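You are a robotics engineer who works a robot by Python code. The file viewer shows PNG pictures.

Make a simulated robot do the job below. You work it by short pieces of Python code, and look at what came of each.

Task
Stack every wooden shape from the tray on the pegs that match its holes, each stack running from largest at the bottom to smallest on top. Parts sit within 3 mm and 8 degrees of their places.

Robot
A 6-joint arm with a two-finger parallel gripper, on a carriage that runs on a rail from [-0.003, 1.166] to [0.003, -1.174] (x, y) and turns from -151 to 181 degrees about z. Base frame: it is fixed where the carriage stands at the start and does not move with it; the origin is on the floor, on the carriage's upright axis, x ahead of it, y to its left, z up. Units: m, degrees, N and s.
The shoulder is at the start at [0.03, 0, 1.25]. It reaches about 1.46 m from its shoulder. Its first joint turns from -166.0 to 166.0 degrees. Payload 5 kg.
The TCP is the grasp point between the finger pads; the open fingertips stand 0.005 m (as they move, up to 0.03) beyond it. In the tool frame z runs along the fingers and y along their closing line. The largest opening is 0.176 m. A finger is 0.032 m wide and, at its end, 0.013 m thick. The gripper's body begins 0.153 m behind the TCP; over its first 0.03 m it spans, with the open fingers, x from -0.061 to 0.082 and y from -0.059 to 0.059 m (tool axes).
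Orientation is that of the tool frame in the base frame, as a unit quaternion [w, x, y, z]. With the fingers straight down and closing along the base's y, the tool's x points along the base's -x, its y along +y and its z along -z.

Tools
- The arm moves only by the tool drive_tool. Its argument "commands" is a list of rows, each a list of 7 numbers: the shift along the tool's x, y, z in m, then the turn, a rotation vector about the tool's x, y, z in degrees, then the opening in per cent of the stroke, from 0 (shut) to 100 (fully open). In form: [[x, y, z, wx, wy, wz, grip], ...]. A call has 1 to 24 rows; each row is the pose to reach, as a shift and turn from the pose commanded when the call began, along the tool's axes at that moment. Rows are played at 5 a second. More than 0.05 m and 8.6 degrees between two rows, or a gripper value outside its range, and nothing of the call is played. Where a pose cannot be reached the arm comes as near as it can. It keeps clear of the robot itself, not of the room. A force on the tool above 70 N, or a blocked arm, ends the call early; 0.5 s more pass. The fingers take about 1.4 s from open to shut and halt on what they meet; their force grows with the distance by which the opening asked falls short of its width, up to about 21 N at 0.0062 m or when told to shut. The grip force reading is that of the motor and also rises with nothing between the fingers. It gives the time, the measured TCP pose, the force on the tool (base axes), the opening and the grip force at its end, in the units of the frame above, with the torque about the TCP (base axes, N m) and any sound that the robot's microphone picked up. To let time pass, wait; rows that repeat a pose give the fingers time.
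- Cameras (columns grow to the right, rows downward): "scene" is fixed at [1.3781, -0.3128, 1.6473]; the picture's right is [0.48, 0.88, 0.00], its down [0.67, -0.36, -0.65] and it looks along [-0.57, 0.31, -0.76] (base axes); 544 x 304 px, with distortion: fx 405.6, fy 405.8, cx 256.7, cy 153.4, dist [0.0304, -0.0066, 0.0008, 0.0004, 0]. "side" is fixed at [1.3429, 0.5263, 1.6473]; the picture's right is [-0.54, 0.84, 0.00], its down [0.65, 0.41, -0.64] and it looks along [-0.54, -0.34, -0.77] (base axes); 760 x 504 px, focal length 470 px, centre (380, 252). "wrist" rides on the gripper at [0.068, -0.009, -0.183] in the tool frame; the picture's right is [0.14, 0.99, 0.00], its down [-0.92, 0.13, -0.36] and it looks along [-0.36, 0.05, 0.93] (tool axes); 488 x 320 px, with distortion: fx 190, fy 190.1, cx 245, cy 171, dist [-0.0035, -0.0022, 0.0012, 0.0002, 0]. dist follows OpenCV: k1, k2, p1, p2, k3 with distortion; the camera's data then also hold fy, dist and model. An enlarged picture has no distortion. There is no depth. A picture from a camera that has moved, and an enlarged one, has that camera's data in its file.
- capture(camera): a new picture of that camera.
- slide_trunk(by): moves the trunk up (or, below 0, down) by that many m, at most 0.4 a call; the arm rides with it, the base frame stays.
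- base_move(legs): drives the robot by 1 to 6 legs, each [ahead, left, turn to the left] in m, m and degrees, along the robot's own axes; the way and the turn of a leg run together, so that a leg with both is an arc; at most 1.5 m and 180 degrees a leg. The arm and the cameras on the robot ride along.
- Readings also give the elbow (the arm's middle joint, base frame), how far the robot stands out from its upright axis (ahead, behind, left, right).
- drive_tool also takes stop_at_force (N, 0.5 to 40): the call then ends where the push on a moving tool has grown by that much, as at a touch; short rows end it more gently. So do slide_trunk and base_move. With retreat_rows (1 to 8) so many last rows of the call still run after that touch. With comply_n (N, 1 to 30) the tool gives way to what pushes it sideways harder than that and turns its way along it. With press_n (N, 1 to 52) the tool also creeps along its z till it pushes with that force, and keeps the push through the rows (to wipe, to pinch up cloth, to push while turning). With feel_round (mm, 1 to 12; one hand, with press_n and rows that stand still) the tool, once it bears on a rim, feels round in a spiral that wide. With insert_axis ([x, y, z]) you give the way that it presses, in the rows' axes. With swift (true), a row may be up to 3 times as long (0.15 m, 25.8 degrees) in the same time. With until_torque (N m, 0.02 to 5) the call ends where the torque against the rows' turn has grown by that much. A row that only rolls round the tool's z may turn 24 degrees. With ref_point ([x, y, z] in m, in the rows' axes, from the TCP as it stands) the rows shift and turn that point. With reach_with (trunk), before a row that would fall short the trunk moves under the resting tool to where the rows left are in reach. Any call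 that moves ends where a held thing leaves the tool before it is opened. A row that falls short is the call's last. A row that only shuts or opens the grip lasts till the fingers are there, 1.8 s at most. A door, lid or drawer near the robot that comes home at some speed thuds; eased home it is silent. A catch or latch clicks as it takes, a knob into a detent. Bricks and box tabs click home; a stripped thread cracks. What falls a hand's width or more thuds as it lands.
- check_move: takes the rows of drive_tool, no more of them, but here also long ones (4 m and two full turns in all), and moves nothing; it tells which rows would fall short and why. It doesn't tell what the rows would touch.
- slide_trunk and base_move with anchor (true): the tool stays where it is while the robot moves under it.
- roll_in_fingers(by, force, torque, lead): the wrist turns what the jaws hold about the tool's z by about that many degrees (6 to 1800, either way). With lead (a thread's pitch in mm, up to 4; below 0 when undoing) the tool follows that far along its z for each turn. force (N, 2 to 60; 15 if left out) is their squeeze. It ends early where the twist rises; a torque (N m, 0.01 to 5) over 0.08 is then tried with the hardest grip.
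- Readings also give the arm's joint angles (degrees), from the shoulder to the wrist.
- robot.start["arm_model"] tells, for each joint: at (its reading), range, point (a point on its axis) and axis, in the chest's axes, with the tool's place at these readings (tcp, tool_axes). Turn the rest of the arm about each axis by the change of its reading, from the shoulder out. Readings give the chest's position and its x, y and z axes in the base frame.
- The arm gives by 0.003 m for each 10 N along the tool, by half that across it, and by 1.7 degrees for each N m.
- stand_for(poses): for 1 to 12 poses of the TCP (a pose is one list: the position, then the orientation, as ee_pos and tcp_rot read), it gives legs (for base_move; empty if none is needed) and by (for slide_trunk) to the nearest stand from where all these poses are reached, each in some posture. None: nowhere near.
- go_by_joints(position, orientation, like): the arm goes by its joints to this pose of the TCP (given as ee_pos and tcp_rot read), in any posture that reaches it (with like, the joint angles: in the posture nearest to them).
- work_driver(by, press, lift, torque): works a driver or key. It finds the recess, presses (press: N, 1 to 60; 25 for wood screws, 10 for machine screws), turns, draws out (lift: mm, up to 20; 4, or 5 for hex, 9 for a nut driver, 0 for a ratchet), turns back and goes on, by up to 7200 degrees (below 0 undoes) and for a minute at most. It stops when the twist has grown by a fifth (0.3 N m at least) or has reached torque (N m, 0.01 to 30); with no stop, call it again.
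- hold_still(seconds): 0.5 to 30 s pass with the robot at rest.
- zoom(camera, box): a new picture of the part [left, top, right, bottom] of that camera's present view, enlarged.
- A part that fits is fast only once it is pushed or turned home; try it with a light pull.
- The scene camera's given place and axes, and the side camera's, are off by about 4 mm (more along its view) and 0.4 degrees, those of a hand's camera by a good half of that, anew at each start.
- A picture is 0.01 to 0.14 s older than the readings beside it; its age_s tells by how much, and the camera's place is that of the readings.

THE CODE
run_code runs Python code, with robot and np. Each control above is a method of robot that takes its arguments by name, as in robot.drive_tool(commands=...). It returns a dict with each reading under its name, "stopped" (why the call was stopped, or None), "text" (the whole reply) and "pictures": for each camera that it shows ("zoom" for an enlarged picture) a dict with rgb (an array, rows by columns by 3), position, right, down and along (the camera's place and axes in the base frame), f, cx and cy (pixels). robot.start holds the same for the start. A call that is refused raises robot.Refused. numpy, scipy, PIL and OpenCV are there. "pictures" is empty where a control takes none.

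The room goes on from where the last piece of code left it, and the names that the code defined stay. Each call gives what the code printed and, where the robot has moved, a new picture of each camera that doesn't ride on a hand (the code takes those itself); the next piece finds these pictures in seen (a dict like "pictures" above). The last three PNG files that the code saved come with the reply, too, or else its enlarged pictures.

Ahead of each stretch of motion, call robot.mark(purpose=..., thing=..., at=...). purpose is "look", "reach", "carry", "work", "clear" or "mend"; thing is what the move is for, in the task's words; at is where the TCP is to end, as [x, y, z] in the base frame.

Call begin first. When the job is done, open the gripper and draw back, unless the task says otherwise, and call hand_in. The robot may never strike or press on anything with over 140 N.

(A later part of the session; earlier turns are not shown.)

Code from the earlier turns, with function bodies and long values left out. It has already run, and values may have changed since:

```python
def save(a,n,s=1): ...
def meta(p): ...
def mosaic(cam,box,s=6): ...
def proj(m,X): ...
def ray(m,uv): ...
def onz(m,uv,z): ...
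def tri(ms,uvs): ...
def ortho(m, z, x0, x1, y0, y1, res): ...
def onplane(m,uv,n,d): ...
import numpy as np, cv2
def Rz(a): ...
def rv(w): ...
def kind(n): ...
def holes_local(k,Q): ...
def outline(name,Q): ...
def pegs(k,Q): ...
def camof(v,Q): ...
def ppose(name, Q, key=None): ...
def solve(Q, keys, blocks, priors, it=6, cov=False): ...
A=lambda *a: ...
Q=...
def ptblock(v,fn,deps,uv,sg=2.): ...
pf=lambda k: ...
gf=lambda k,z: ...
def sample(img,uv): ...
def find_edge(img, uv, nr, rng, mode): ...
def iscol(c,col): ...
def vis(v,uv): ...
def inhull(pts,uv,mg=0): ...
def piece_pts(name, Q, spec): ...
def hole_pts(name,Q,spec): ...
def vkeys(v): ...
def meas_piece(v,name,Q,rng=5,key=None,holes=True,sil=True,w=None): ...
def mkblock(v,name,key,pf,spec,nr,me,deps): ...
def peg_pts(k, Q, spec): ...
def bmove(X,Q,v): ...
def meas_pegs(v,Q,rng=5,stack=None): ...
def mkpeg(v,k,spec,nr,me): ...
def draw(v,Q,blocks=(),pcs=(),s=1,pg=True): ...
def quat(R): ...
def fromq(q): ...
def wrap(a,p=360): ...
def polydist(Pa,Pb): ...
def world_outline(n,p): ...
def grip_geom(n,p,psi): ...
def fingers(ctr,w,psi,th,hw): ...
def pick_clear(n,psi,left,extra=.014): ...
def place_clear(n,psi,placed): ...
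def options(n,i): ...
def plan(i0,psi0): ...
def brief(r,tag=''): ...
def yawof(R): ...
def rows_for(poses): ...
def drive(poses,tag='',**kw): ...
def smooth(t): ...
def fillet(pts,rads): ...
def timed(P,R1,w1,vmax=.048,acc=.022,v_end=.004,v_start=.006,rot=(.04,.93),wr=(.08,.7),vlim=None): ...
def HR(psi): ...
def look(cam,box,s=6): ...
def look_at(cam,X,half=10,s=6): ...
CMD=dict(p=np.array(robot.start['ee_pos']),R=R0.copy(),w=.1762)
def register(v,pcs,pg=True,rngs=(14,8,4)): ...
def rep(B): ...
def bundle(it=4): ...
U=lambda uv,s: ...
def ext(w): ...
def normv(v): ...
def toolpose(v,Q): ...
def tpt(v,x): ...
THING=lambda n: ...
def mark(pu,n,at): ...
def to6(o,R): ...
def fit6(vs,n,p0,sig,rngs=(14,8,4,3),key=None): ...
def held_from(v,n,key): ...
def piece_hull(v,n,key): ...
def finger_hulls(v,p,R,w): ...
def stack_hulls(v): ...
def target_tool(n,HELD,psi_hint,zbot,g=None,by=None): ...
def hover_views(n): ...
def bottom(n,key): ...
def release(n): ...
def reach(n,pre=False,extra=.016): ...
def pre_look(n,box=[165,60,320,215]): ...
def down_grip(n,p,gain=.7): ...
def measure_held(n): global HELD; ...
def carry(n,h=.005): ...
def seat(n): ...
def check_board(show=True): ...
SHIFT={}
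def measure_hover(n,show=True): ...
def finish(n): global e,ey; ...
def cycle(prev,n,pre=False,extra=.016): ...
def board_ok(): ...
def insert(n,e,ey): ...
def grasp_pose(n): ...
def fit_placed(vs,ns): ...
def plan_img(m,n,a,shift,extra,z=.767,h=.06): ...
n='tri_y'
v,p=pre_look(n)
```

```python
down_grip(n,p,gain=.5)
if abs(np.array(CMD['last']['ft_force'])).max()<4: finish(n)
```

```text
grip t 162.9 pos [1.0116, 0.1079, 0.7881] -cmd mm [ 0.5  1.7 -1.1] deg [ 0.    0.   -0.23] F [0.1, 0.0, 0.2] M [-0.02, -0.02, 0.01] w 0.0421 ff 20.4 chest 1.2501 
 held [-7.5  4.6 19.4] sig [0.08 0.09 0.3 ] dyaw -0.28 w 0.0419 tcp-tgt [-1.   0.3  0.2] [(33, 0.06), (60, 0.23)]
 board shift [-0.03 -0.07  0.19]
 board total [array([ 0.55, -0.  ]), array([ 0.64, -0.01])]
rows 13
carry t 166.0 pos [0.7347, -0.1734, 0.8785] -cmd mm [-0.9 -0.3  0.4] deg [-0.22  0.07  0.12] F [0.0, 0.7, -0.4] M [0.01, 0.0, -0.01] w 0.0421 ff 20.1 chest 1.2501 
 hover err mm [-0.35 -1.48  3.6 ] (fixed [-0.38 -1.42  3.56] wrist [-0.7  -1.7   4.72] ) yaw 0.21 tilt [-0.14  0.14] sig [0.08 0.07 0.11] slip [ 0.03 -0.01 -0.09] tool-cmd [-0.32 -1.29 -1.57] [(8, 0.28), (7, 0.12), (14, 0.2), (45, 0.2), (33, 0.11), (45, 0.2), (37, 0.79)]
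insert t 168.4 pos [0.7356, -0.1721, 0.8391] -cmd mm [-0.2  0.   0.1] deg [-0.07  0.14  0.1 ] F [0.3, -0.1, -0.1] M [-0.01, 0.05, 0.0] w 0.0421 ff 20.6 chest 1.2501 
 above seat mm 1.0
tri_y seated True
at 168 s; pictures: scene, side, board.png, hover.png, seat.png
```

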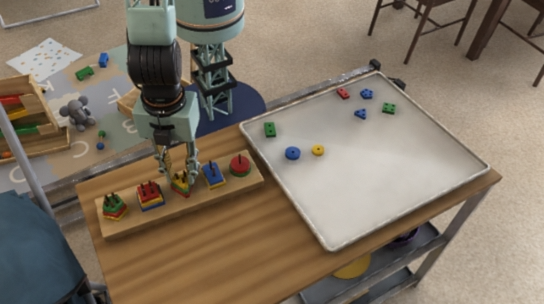

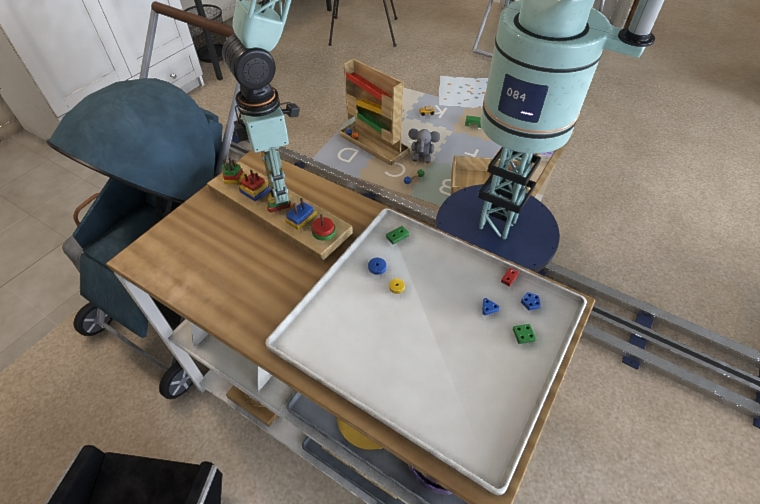

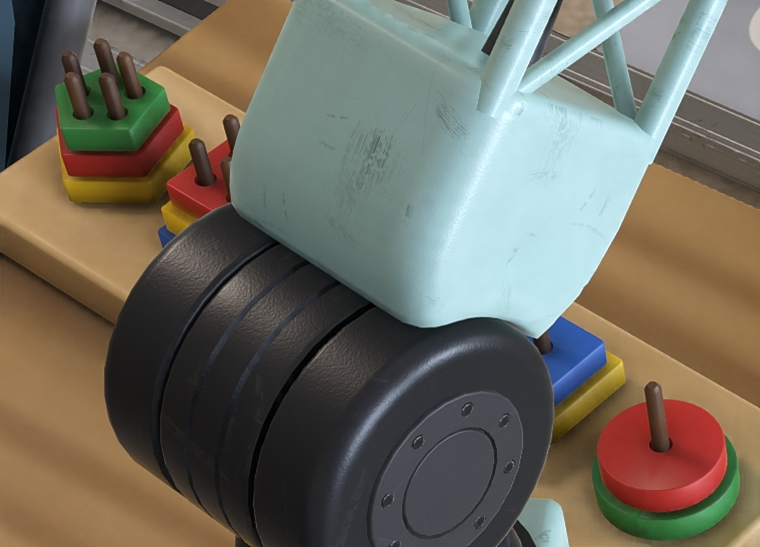

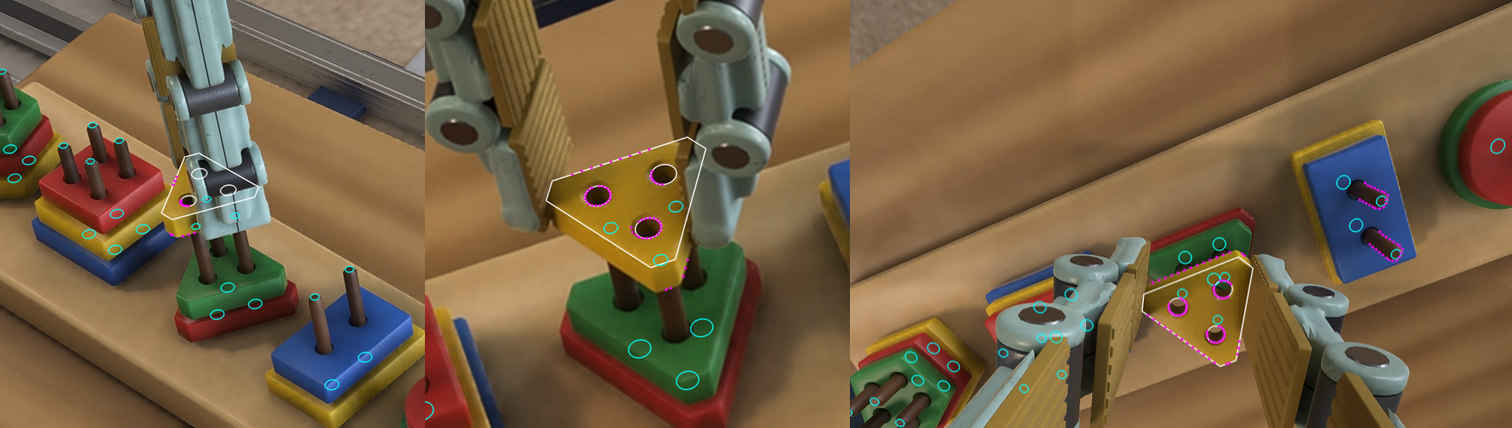

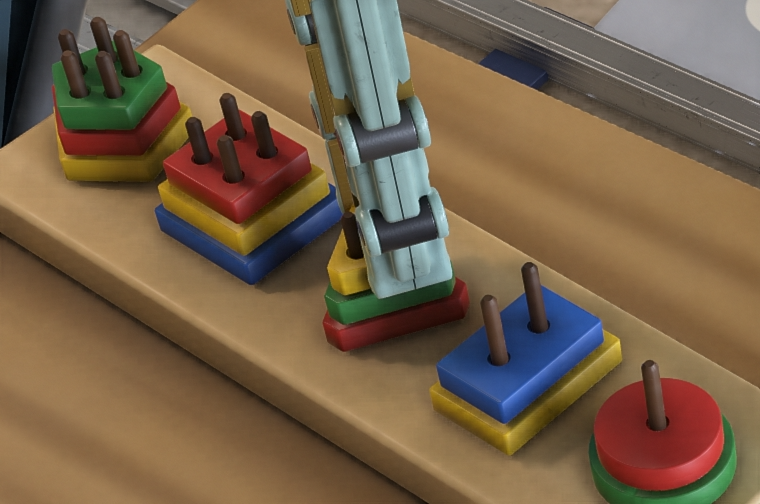

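```python
OFFB=A(-.0003,0,-.0005)
cycle('tri_y','rect_g')
```

```text
clear t 170.2 pos [0.7349, -0.1717, 0.8782] -cmd mm [-0.9  0.4 -1.8] deg [-0.11  0.03  0.1 ] F [0.3, -0.5, 1.0] M [0.01, 0.03, 0.01] w 0.0524 ff 0.0 chest 1.2501 
rows 12
reach+grip t 173.4 pos [0.6547, 0.1378, 0.7888] -cmd mm [-1.   1.2 -0.2] deg [ 0.    0.   -0.18] F [0.0, -0.2, -0.8] M [0.02, 0.02, 0.03] w 0.0311 ff 20.8 chest 1.2501 
 held [ 1.  -0.2 18.9] sig [0.08 0.05 0.25] dyaw -0.06 w 0.0305 tcp-tgt [-0.1  0.   0.7] [(25, 0.14), (23, 0.34)]
 board shift [ 0.15  0.25 -0.07]
 board total [array([0.71, 0.24]), array([0.77, 0.24])]
rows 10
carry t 175.9 pos [0.7525, -0.0923, 0.8774] -cmd mm [-0.1  0.1 -0.5] deg [-0.   -0.11 -0.1 ] F [-0.1, -0.8, 0.1] M [-0.01, -0.05, -0.02] w 0.0311 ff 21.0 chest 1.2501 
 hover err mm [ 1.16 -0.23  5.96] (fixed [ 1.24 -0.26  5.92] wrist [ 0.8  -0.28  6.96] ) yaw -0.23 tilt [0.04 0.28] sig [0.05 0.06 0.08] slip [ 0.06  0.03 -0.26] tool-cmd [ 0.56 -0.33  1.05] [(7, 0.47), (20, 0.23), (19, 0.19), (34, 0.13), (25, 0.99), (8, 0.19), (18, 0.43), (33, 0.43)]
insert t 178.7 pos [0.751, -0.0916, 0.8379] -cmd mm [-0.8  0.6  0.8] deg [ 0.11 -0.    0.11] F [0.5, 0.2, 0.0] M [-0.03, 0.02, -0.02] w 0.0311 ff 20.0 chest 1.2501 STOP: stopped in row 10: the force on the tool changed by as much as was asked; the commanded pose now lies on the row's line, as far along as the tool got
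    ["stopped in row 10: the force on the tool changed by as much as was asked; the commanded pose now lies on the row's line, as far along as the tool got"]
 above seat mm 0.3
rect_g seated False
at 179 s; pictures: scene, side, board.png, hover.png, seat.png
```

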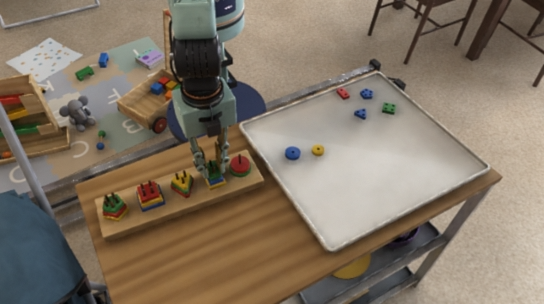

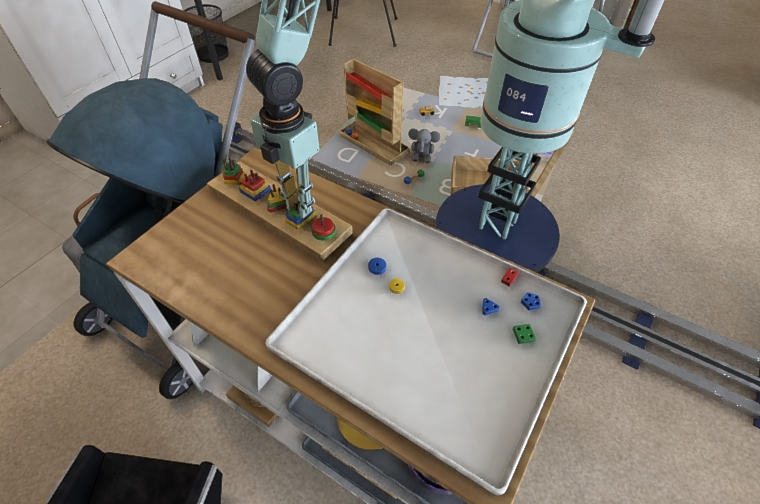

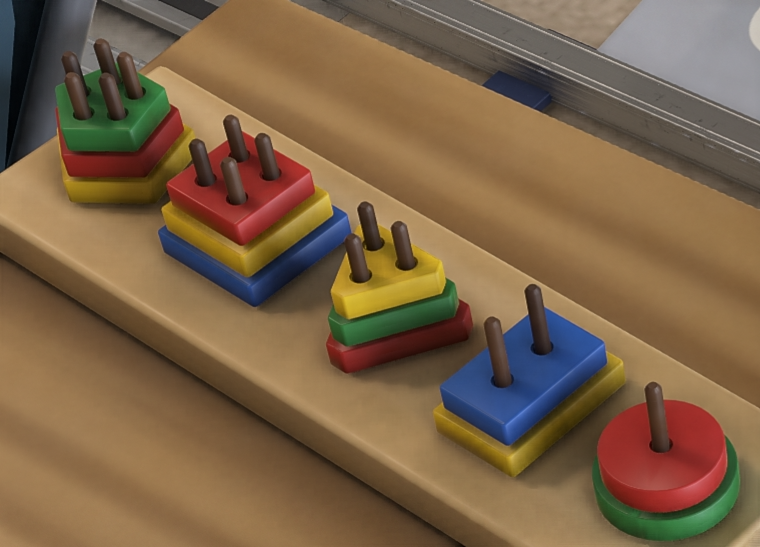

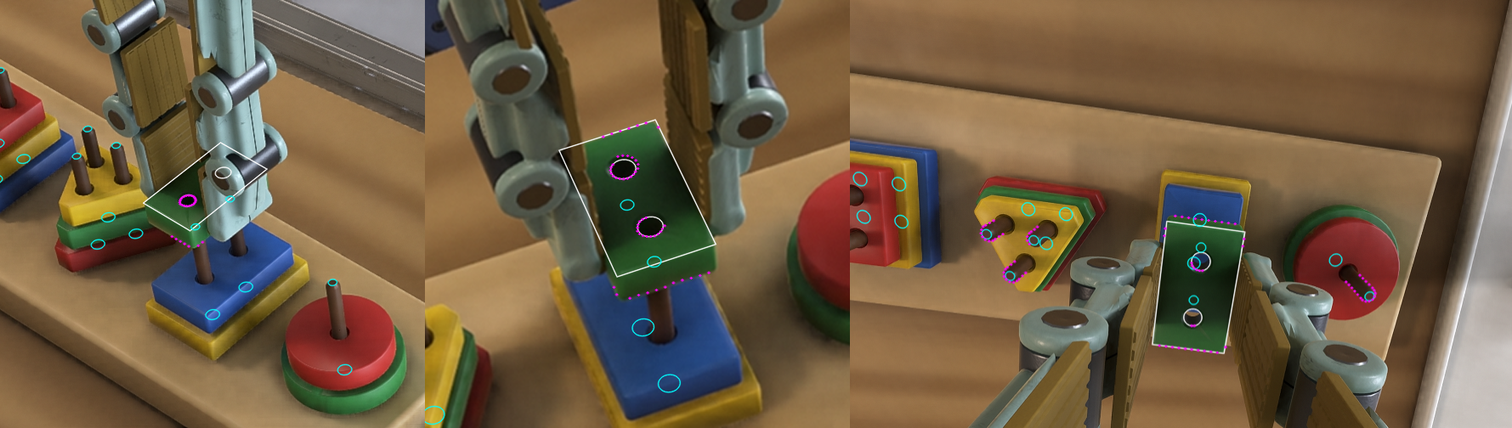

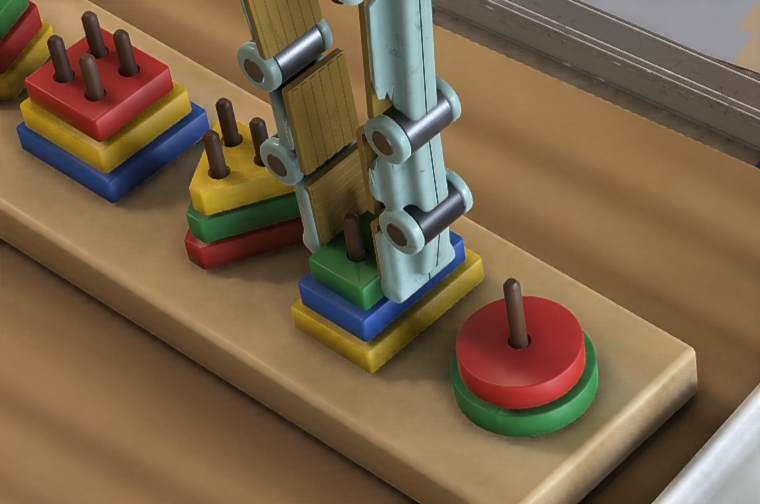

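```python
CMD['p'][2]+=.001
cycle('rect_g','circ_b')
```

```text
clear t 180.2 pos [0.7502, -0.0921, 0.8814] -cmd mm [-1.6  0.1  1.4] deg [-0.   -0.11  0.11] F [-0.1, 0.2, 0.7] M [-0.01, 0.01, 0.0] w 0.0411 ff 0.1 chest 1.2501 
rows 10
reach+grip t 183.0 pos [0.7682, 0.1468, 0.7896] -cmd mm [ 1.5 -0.3  0.3] deg [0.01 0.11 0.02] F [0.2, -0.4, 0.7] M [-0.02, 0.03, 0.04] w 0.0438 ff 19.6 chest 1.2501 
 held [ 0.7 -0.1 19.9] sig [0.1  0.05 0.28] dyaw 0.0 w 0.0436 tcp-tgt [ 0.9 -0.5  1. ] [(35, 0.2), (14, 0.4)]
 board shift [ 0.01  0.03 -0.02]
 board total [array([0.72, 0.28]), array([0.78, 0.27])]
rows 8
carry t 185.0 pos [0.7578, -0.0158, 0.8805] -cmd mm [-0.9 -0.1  1.6] deg [-0.22  0.12 -0.16] F [-0.2, 0.1, -0.6] M [-0.01, -0.01, 0.04] w 0.0438 ff 19.1 chest 1.2501 
 hover err mm [-0.36 -0.62  6.51] (fixed [-0.22 -0.66  6.63] wrist [-0.63 -0.41  7.21] ) yaw 0 tilt [-0.03  0.24] sig [0.07 0.07 0.1 ] slip [ 0.03 -0.09 -0.12] tool-cmd [-0.64 -0.41  1.12] [(12, 0.47), (7, 0.07), (27, 0.06), (18, 0.33), (36, 0.21), (6, 0.31), (13, 0.38), (6, 0.49)]
insert t 187.7 pos [0.7587, -0.0153, 0.8385] -cmd mm [-0.3 -0.   0.8] deg [-0.23  0.01 -0.27] F [2.4, -2.8, 0.8] M [-0.08, -0.02, 0.04] w 0.0431 ff 17.9 chest 1.2501 
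 above seat mm -0.0
circ_b seated True
at 188 s; pictures: scene, side, board.png, hover.png, seat.png
```

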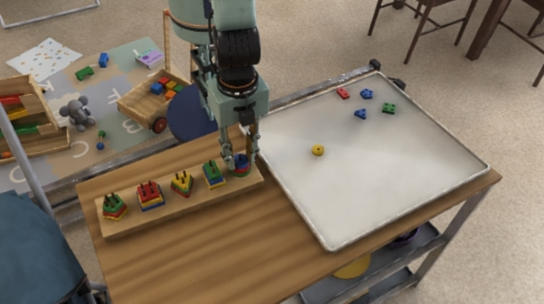

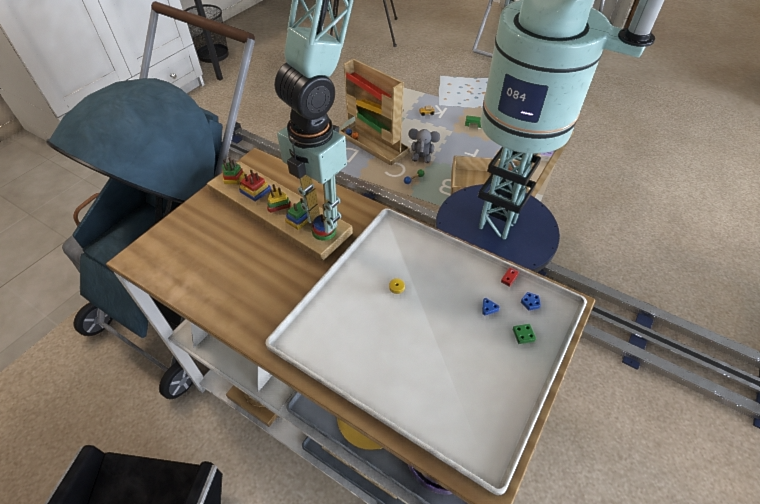

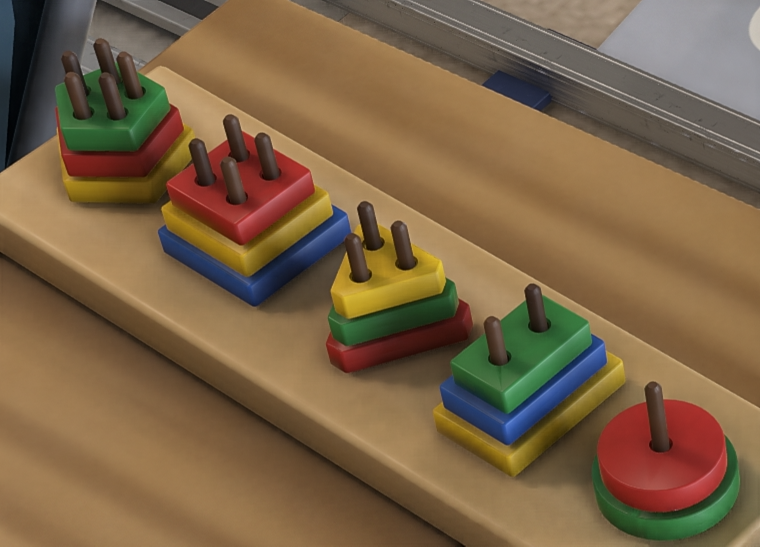

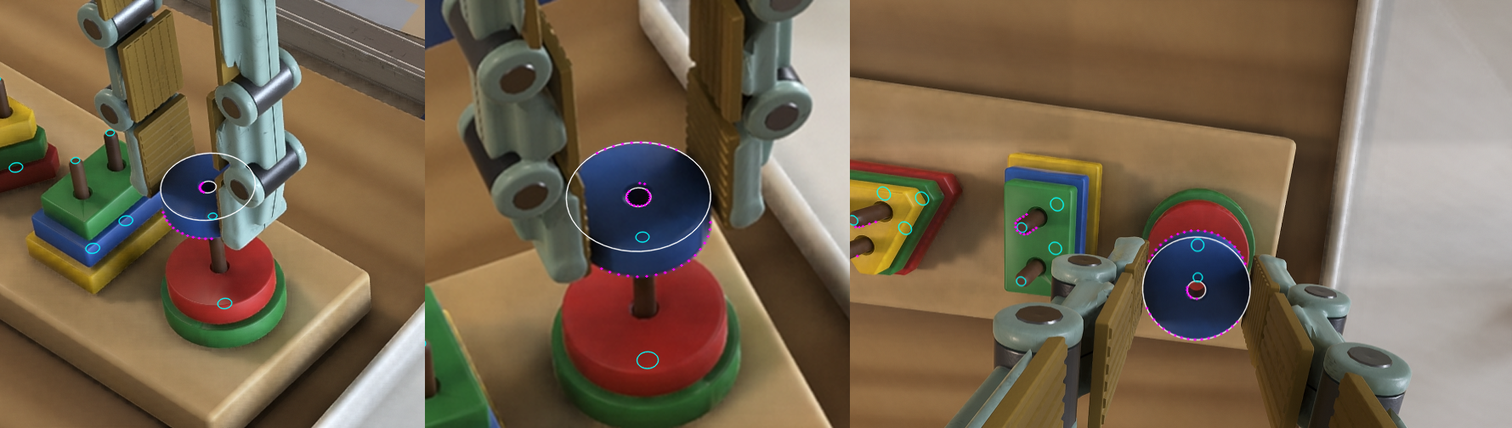

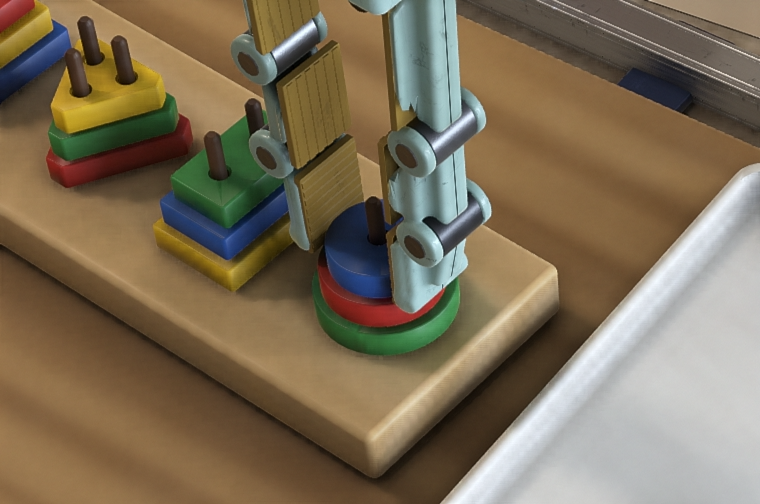

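```python
CMD['p'][2]+=.0009
cycle('circ_b','pent_b')
```

```text
clear t 189.2 pos [0.7592, -0.0139, 0.8781] -cmd mm [ 0.2  1.4 -1.9] deg [-0.23 -0.1   0.3 ] F [0.6, -0.3, 0.2] M [0.02, 0.04, -0.02] w 0.0534 ff 0.0 chest 1.2501 
rows 16
reach+grip t 193.3 pos [0.6657, 0.4967, 0.7865] -cmd mm [-0.8  1.1 -2.8] deg [ 0.    0.   -0.18] F [0.1, 0.7, -0.3] M [0.0, -0.02, 0.01] w 0.0421 ff 19.2 chest 1.2501 
 held [ 1.  -2.2 19.5] sig [0.1  0.04 0.29] dyaw -0.24 w 0.0412 tcp-tgt [ 0.3 -0.3 -0.8] [(31, 0.17), (70, 0.27)]
 board shift [-0.01  0.    0.05]
 board total [array([0.7 , 0.28]), array([0.77, 0.27])]
rows 23
carry t 198.3 pos [0.7314, -0.345, 0.8776] -cmd mm [-0.6 -0.  -0.9] deg [-0.11  0.02  0.04] F [0.1, 0.0, -0.4] M [0.04, 0.03, 0.01] w 0.0421 ff 19.4 chest 1.2501 
 hover err mm [ 0.44 -0.06  4.27] (fixed [ 0.73 -0.09  4.58] wrist [ 0.33 -0.16  4.62] ) yaw -0.1 tilt [0.04 0.2 ] sig [0.08 0.07 0.11] slip [-0.04 -0.02  0.01] tool-cmd [ 0.14  0.02 -1.15] [(20, 0.1), (70, 0.1), (31, 0.16), (54, 0.39), (44, 0.25)]
insert t 200.2 pos [0.731, -0.3449, 0.8525] -cmd mm [-0.6  0.   0.7] deg [ 0.    0.   -0.02] F [0.1, -0.4, -0.6] M [-0.06, -0.03, -0.05] w 0.0421 ff 19.7 chest 1.2501 
 above seat mm 1.4
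pent_b seated True
at 200 s; pictures: scene, side, board.png, hover.png, seat.png
```

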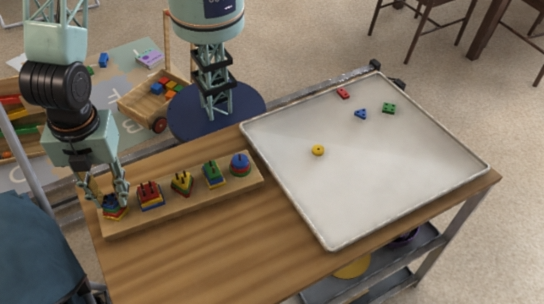

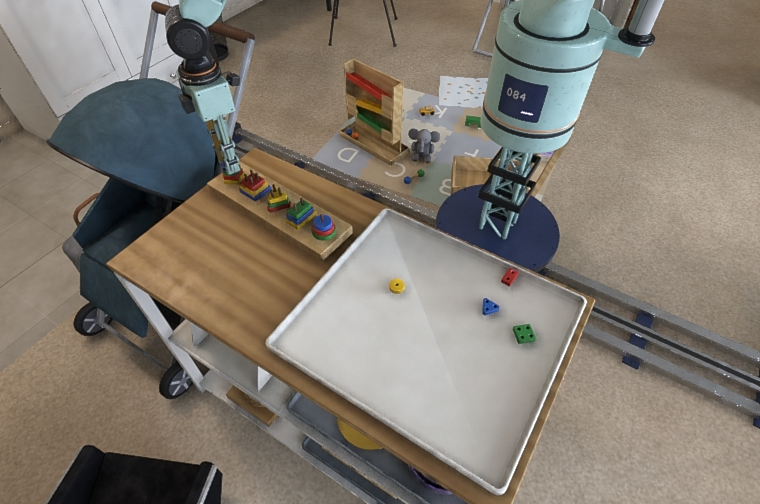

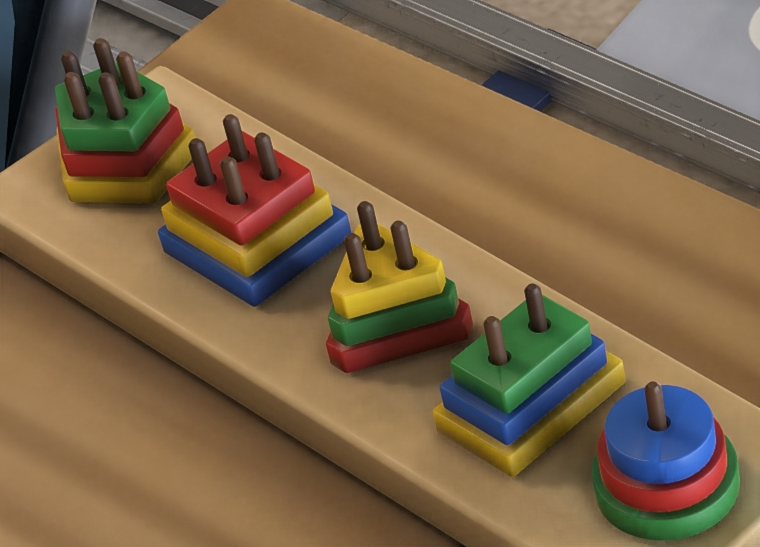

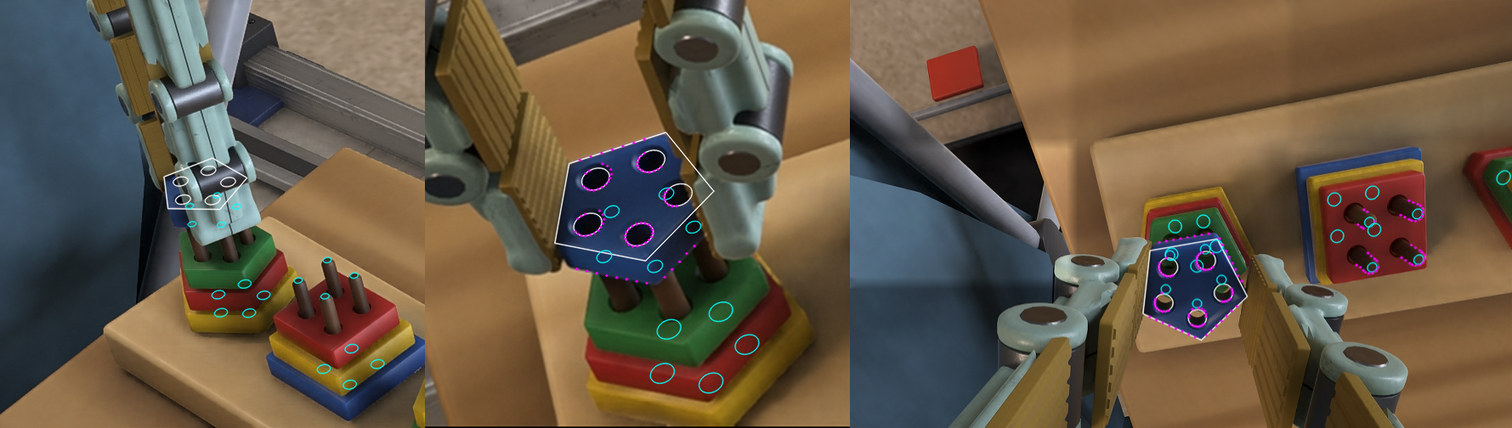

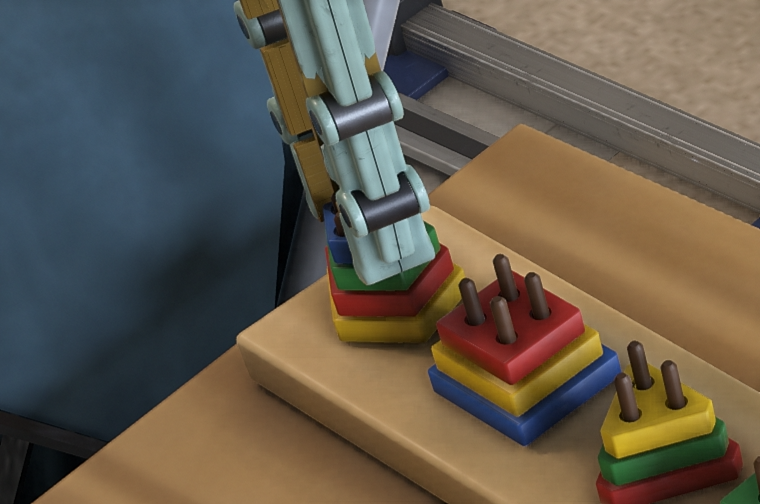

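```python
cycle('pent_b','sq_g')
```

```text
clear t 201.8 pos [0.731, -0.3444, 0.878] -cmd mm [-0.6  0.5 -2. ] deg [ 0.    0.   -0.02] F [0.8, 0.0, 0.2] M [0.01, 0.04, 0.01] w 0.0516 ff 0.1 chest 1.2501 
rows 23
reach+grip t 207.2 pos [0.7531, 0.5118, 0.7897] -cmd mm [-0.1  0.8  0.5] deg [ 0.09  0.21 -0.  ] F [0.1, 0.5, 0.3] M [0.0, 0.0, 0.02] w 0.038 ff 20.3 chest 1.2501 
 held [ 0.5 -0.2 20. ] sig [0.08 0.07 0.28] dyaw 0.05 w 0.0376 tcp-tgt [-0.4 -0.   1.2] [(24, 0.12), (59, 0.39)]
 board shift [-0.01  0.01  0.06]
 board total [array([0.68, 0.29]), array([0.77, 0.28])]
rows 21
carry t 211.8 pos [0.7378, -0.2584, 0.8783] -cmd mm [-0.1  1.4 -0.7] deg [-0.1   0.23 -0.05] F [0.7, -0.3, -0.3] M [0.02, 0.0, 0.0] w 0.038 ff 20.1 chest 1.2501 
 hover err mm [-0.09 -0.3   4.12] (fixed [ 0.12 -0.3   4.3 ] wrist [-0.19 -0.24  4.37] ) yaw -0.21 tilt [-0.02  0.28] sig [0.05 0.07 0.07] slip [-0.02 -0.14 -0.12] tool-cmd [-0.3  -0.06 -1.29] [(9, 0.3), (10, 0.28), (24, 0.11), (69, 0.15), (24, 0.21), (20, 0.14), (29, 0.26), (26, 0.29)]
insert t 214.0 pos [0.7381, -0.2588, 0.852] -cmd mm [ 0.1  0.8 -0.5] deg [ 0.01  0.23 -0.18] F [0.0, 0.6, 0.6] M [0.01, 0.0, 0.02] w 0.038 ff 20.3 chest 1.2501 STOP: stopped in row 7: the force on the tool changed by as much as was asked; the commanded pose now lies on the row's line, as far along as the tool got
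    ["stopped in row 7: the force on the tool changed by as much as was asked; the commanded pose now lies on the row's line, as far along as the tool got"]
 above seat mm 0.3
sq_g seated False
at 214 s; pictures: scene, side, board.png, hover.png, seat.png
```

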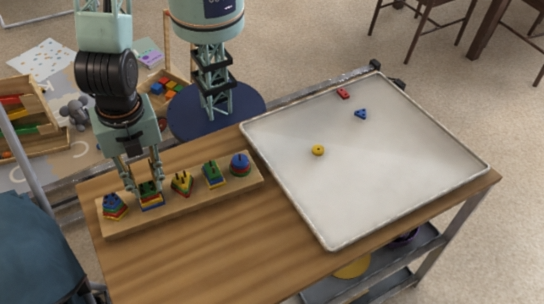

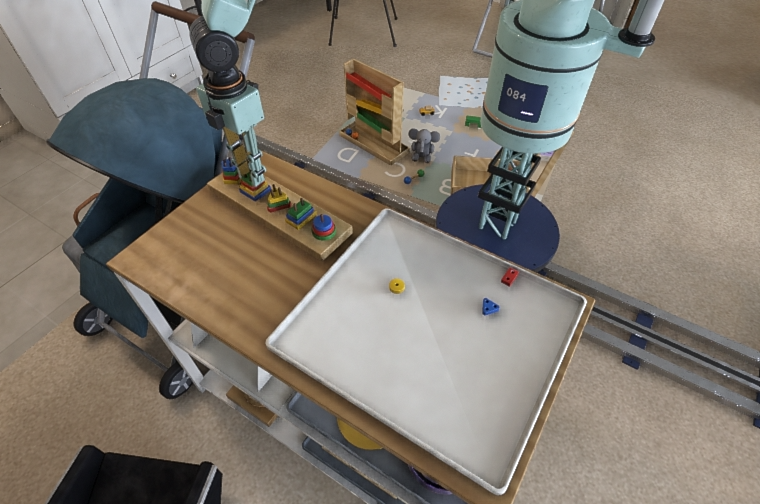

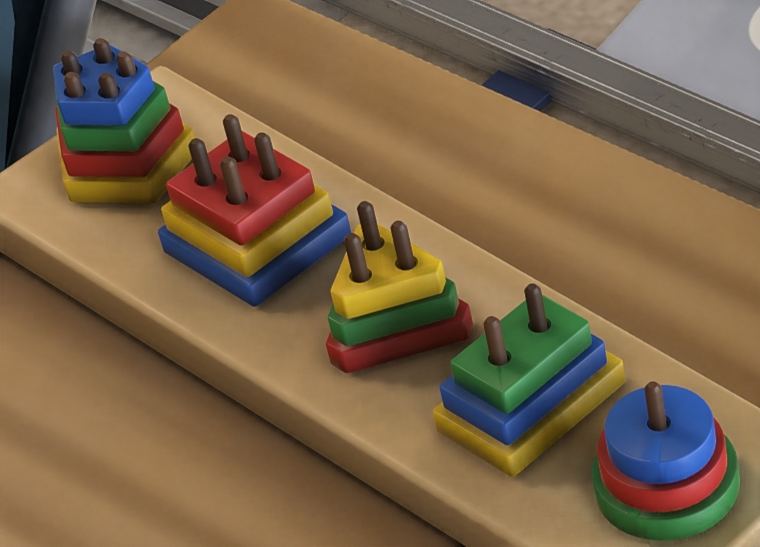

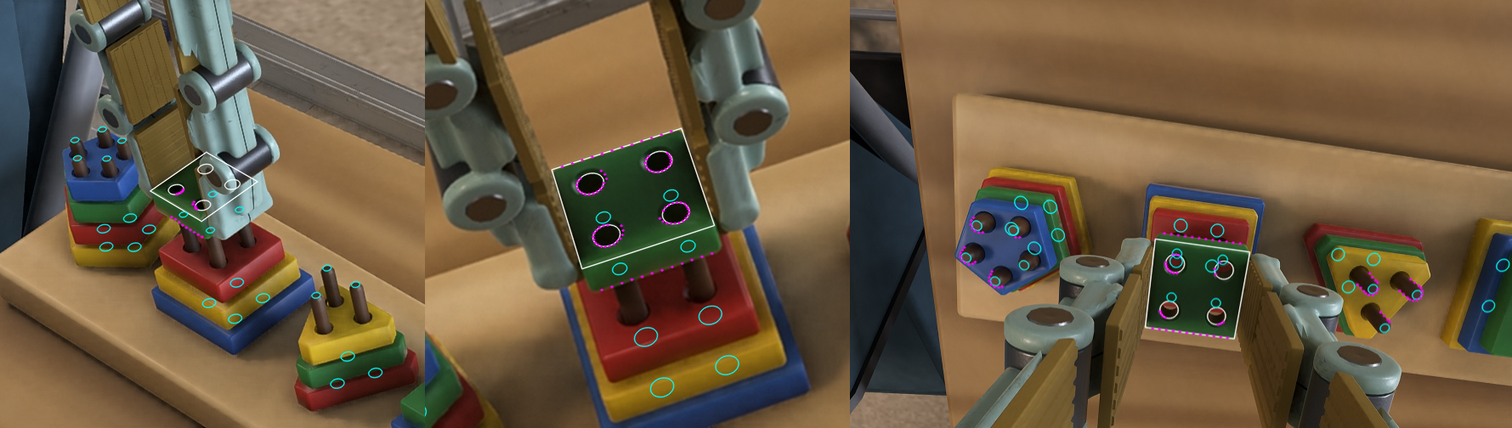

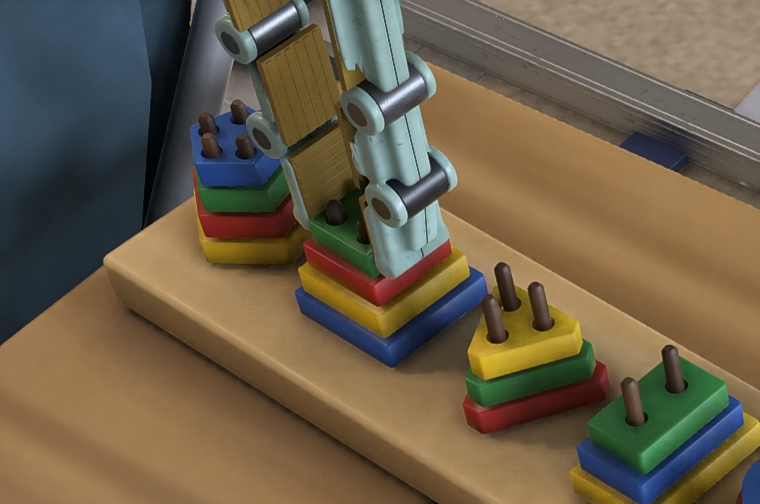

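```python
CMD['p'][2]+=.0005
cycle('sq_g','tri_b')
```

```text
clear t 215.6 pos [0.7366, -0.2599, 0.879] -cmd mm [-1.4 -0.3 -1. ] deg [ 0.01  0.23 -0.18] F [-0.5, -1.1, 0.3] M [0.04, 0.05, -0.03] w 0.0476 ff 0.1 chest 1.2501 
rows 20
reach+grip t 220.4 pos [0.7266, 0.4236, 0.7882] -cmd mm [-2.7 -0.4 -1. ] deg [ 0.11  0.02 -0.15] F [-0.4, -1.2, 0.9] M [-0.03, 0.01, -0.02] w 0.0359 ff 19.9 chest 1.2501 
 held [-1.  -4.1 19.3] sig [0.1  0.07 0.34] dyaw 0.07 w 0.0354 tcp-tgt [-1.5 -0.2 -0.1] [(23, 0.17), (33, 0.23)]
 board shift [-0.01 -0.   -0.09]
 board total [array([0.68, 0.29]), array([0.74, 0.28])]
rows 18
carry t 224.4 pos [0.7416, -0.1705, 0.8768] -cmd mm [-0.5 -0.6 -1.5] deg [-0.16  0.2  -0.24] F [0.3, 0.2, -0.6] M [-0.02, 0.01, 0.02] w 0.0359 ff 19.6 chest 1.2501 
 hover err mm [ 0.03 -0.56  3.7 ] (fixed [ 0.21 -0.52  3.86] wrist [-0.01 -0.72  3.62] ) yaw 0.08 tilt [-0.07  0.3 ] sig [0.07 0.07 0.09] slip [ 0.02 -0.09 -0.14] tool-cmd [-0.19 -0.44 -1.76] [(17, 0.24), (35, 0.22), (15, 0.37), (29, 0.21), (23, 0.23), (20, 0.49), (22, 0.37)]
insert t 226.2 pos [0.7418, -0.1679, 0.8511] -cmd mm [-0.3  1.6 -0.9] deg [-0.3   0.29 -0.08] F [-0.2, -0.5, -0.8] M [0.17, -0.1, -0.03] w 0.0359 ff 20.1 chest 1.2501 
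 above seat mm 0.2
tri_b seated True
at 226 s; pictures: scene, side, board.png, hover.png, seat.png
```

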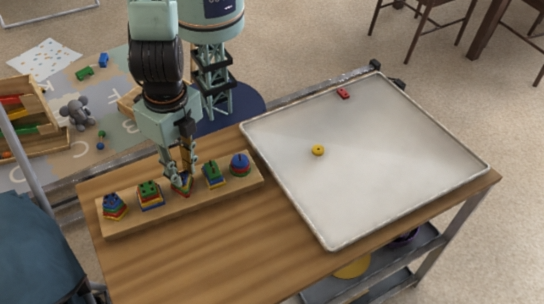

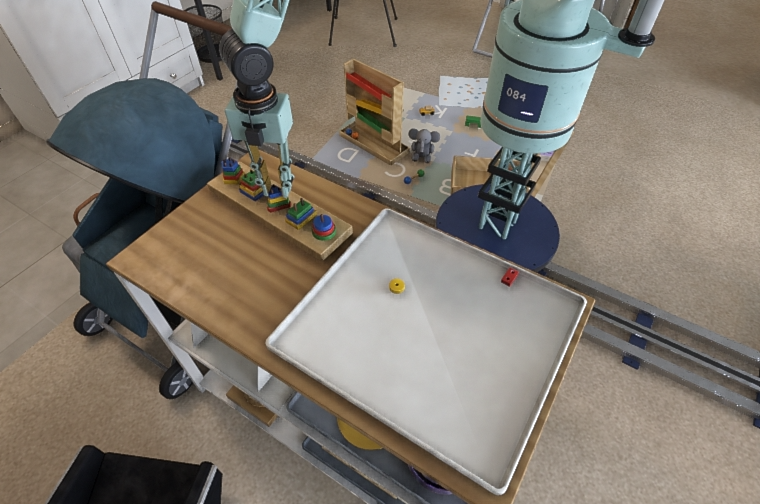

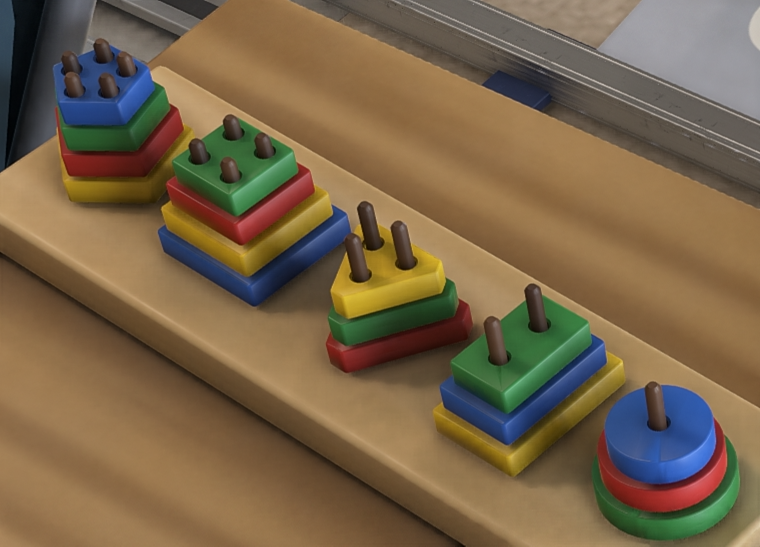

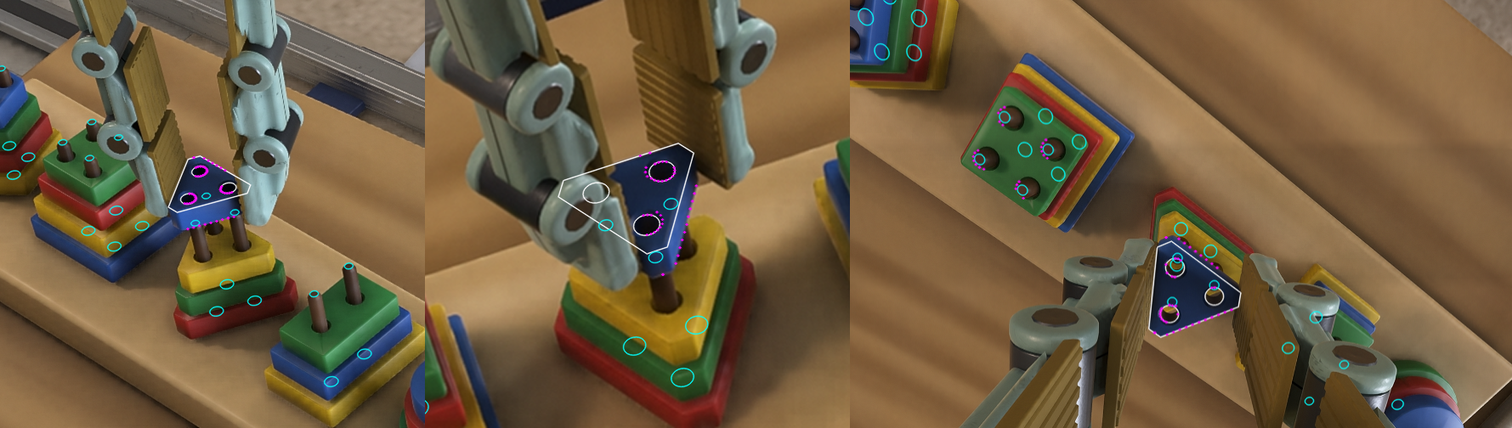

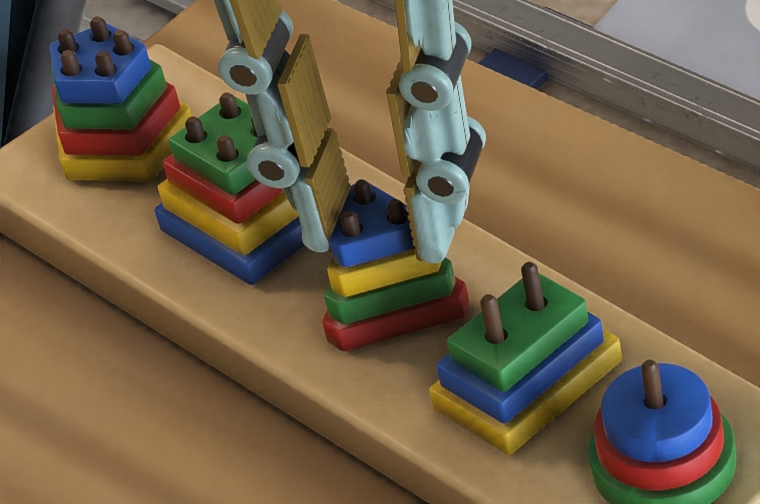

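```python
OFFB=A(-.0003,0,-.001)
cycle('tri_b','rect_r',extra=.014)
```

```text
clear t 227.7 pos [0.7428, -0.1694, 0.8797] -cmd mm [ 0.7  0.1 -0.3] deg [-0.36  0.04 -0.08] F [-0.2, -1.3, 0.1] M [0.03, 0.03, -0.01] w 0.0462 ff 0.1 chest 1.2501 
rows 18
reach+grip t 232.0 pos [0.6324, 0.4273, 0.7887] -cmd mm [-0.4  1.1 -0.1] deg [ 0.23 -0.01  0.02] F [-0.6, 0.1, 0.7] M [-0.02, 0.01, -0.02] w 0.024 ff 19.9 chest 1.2501 
 held [ 6.6 -0.2 19.1] sig [0.1  0.07 0.34] dyaw -0.07 w 0.0238 tcp-tgt [0.7 0.9 0.7] [(16, 0.2), (22, 0.31)]
 board shift [ 0.02  0.12 -0.02]
 board total [array([0.7 , 0.41]), array([0.76, 0.4 ])]
rows 16
carry t 235.6 pos [0.7583, -0.0912, 0.879] -cmd mm [0.1 1.5 0.4] deg [0.01 0.34 0.16] F [0.6, 0.1, 0.2] M [-0.02, 0.02, 0.01] w 0.024 ff 19.8 chest 1.2501 
 hover err mm [0.42 0.34 5.66] (fixed [0.79 0.18 5.94] wrist [0.25 0.59 6.43] ) yaw -0.31 tilt [-0.25  0.64] sig [0.06 0.1  0.11] slip [-0.   -0.02 -0.17] tool-cmd [ 0.24  0.5  -0.06] [(10, 0.33), (20, 0.27), (18, 0.38), (17, 0.4), (12, 0.72), (19, 0.32)]
insert t 237.8 pos [0.7581, -0.0922, 0.8509] -cmd mm [ 0.2  0.7 -0.1] deg [-0.12 -0.11  0.08] F [-0.1, -0.2, -0.4] M [0.01, 0.03, 0.01] w 0.024 ff 19.4 chest 1.2501 STOP: stopped in row 7: the force on the tool changed by as much as was asked; the commanded pose now lies on the row's line, as far along as the tool got
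    ["stopped in row 7: the force on the tool changed by as much as was asked; the commanded pose now lies on the row's line, as far along as the tool got"]
 above seat mm 0.1
rect_r seated False
at 238 s; pictures: scene, side, board.png, hover.png, seat.png
```

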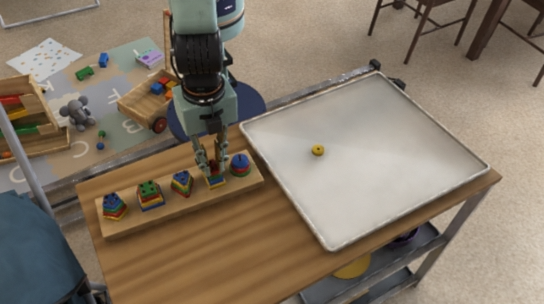

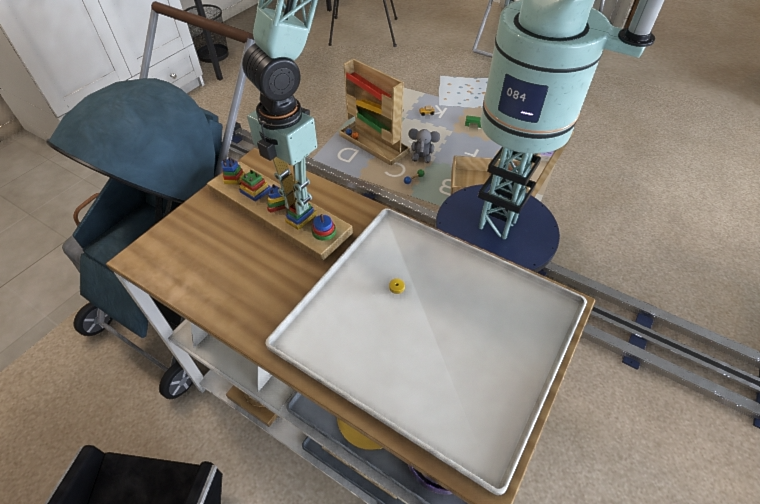

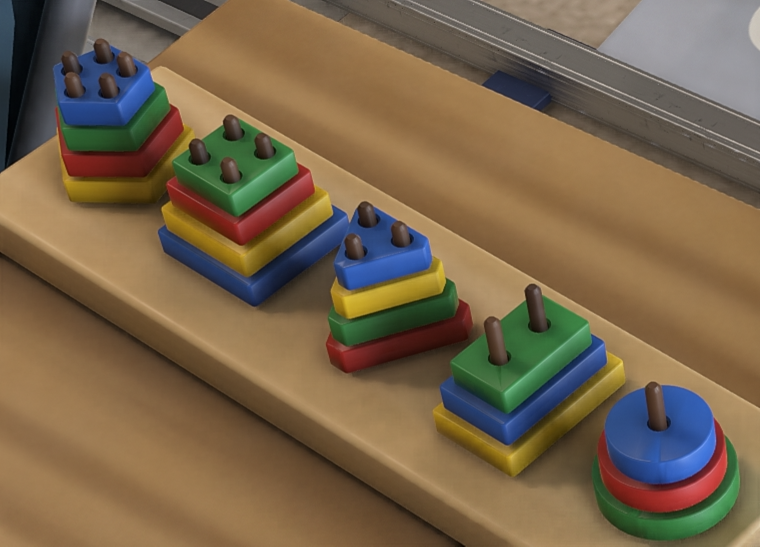

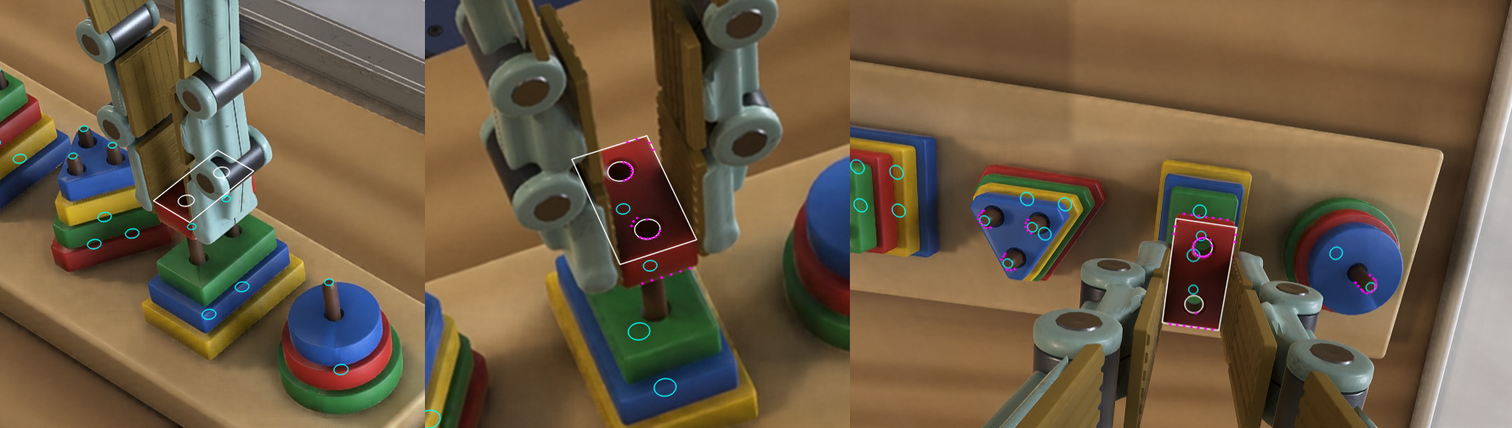

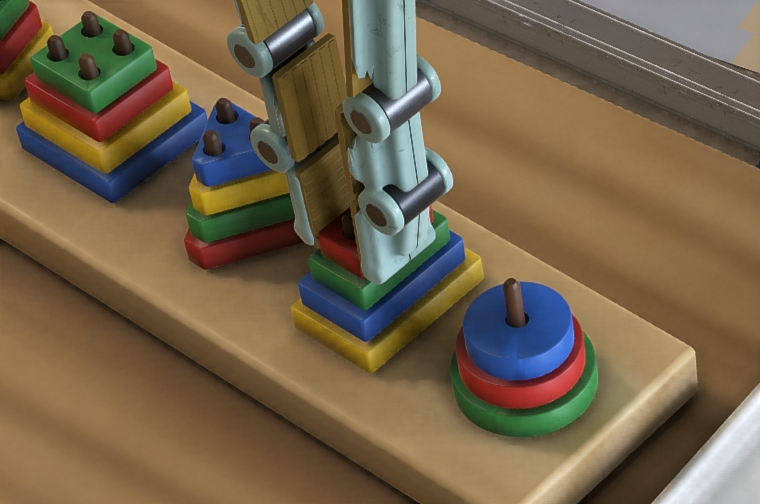

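```python
CMD['p'][2]+=.0009
cycle('rect_r','circ_y')
```

```text
clear t 239.1 pos [0.7563, -0.0922, 0.8776] -cmd mm [-1.6  0.7 -2.4] deg [-0.12 -0.11  0.08] F [0.7, -0.4, -0.3] M [0.02, 0.1, 0.0] w 0.0336 ff 0.1 chest 1.2501 
rows 12
reach+grip t 242.4 pos [0.7916, 0.2176, 0.788] -cmd mm [-0.4  0.6 -1.2] deg [-0.11  0.34  0.11] F [0.6, -0.6, 0.4] M [0.02, 0.0, 0.02] w 0.0354 ff 19.8 chest 1.2501 
 held [ 1.  -0.2 18.7] sig [0.1  0.06 0.32] dyaw -0.0 w 0.0356 tcp-tgt [ 0.2 -0.2 -0.8] [(29, 0.1), (7, 0.11)]
 board shift [ 0.06 -0.01  0.27]
 board total [array([0.72, 0.4 ]), array([0.87, 0.39])]
rows 10
carry t 244.9 pos [0.7582, -0.0152, 0.8784] -cmd mm [-0.8  0.3  0.2] deg [ 0.23 -0.01  0.3 ] F [-0.2, 0.6, 0.5] M [-0.03, -0.03, 0.03] w 0.0354 ff 20.2 chest 1.2501 
 hover err mm [0.22 0.14 5.2 ] (fixed [0.51 0.13 5.42] wrist [-0.25  0.36  6.64] ) yaw 0 tilt [ 0.4  -0.13] sig [0.08 0.09 0.11] slip [ 0.01 -0.   -0.09] tool-cmd [-0.24 -0.03 -0.32] [(7, 0.16), (19, 0.32), (20, 0.34), (24, 0.34), (14, 0.36), (12, 0.42)]
insert t 246.7 pos [0.7591, -0.0151, 0.85] -cmd mm [ 0.2  0.6 -0.9] deg [0.35 0.1  0.3 ] F [-1.0, 0.0, 0.5] M [0.01, -0.02, 0.0] w 0.0354 ff 19.7 chest 1.2501 
 above seat mm -0.3
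circ_y seated True
at 247 s; pictures: scene, side, board.png, hover.png, seat.png
```

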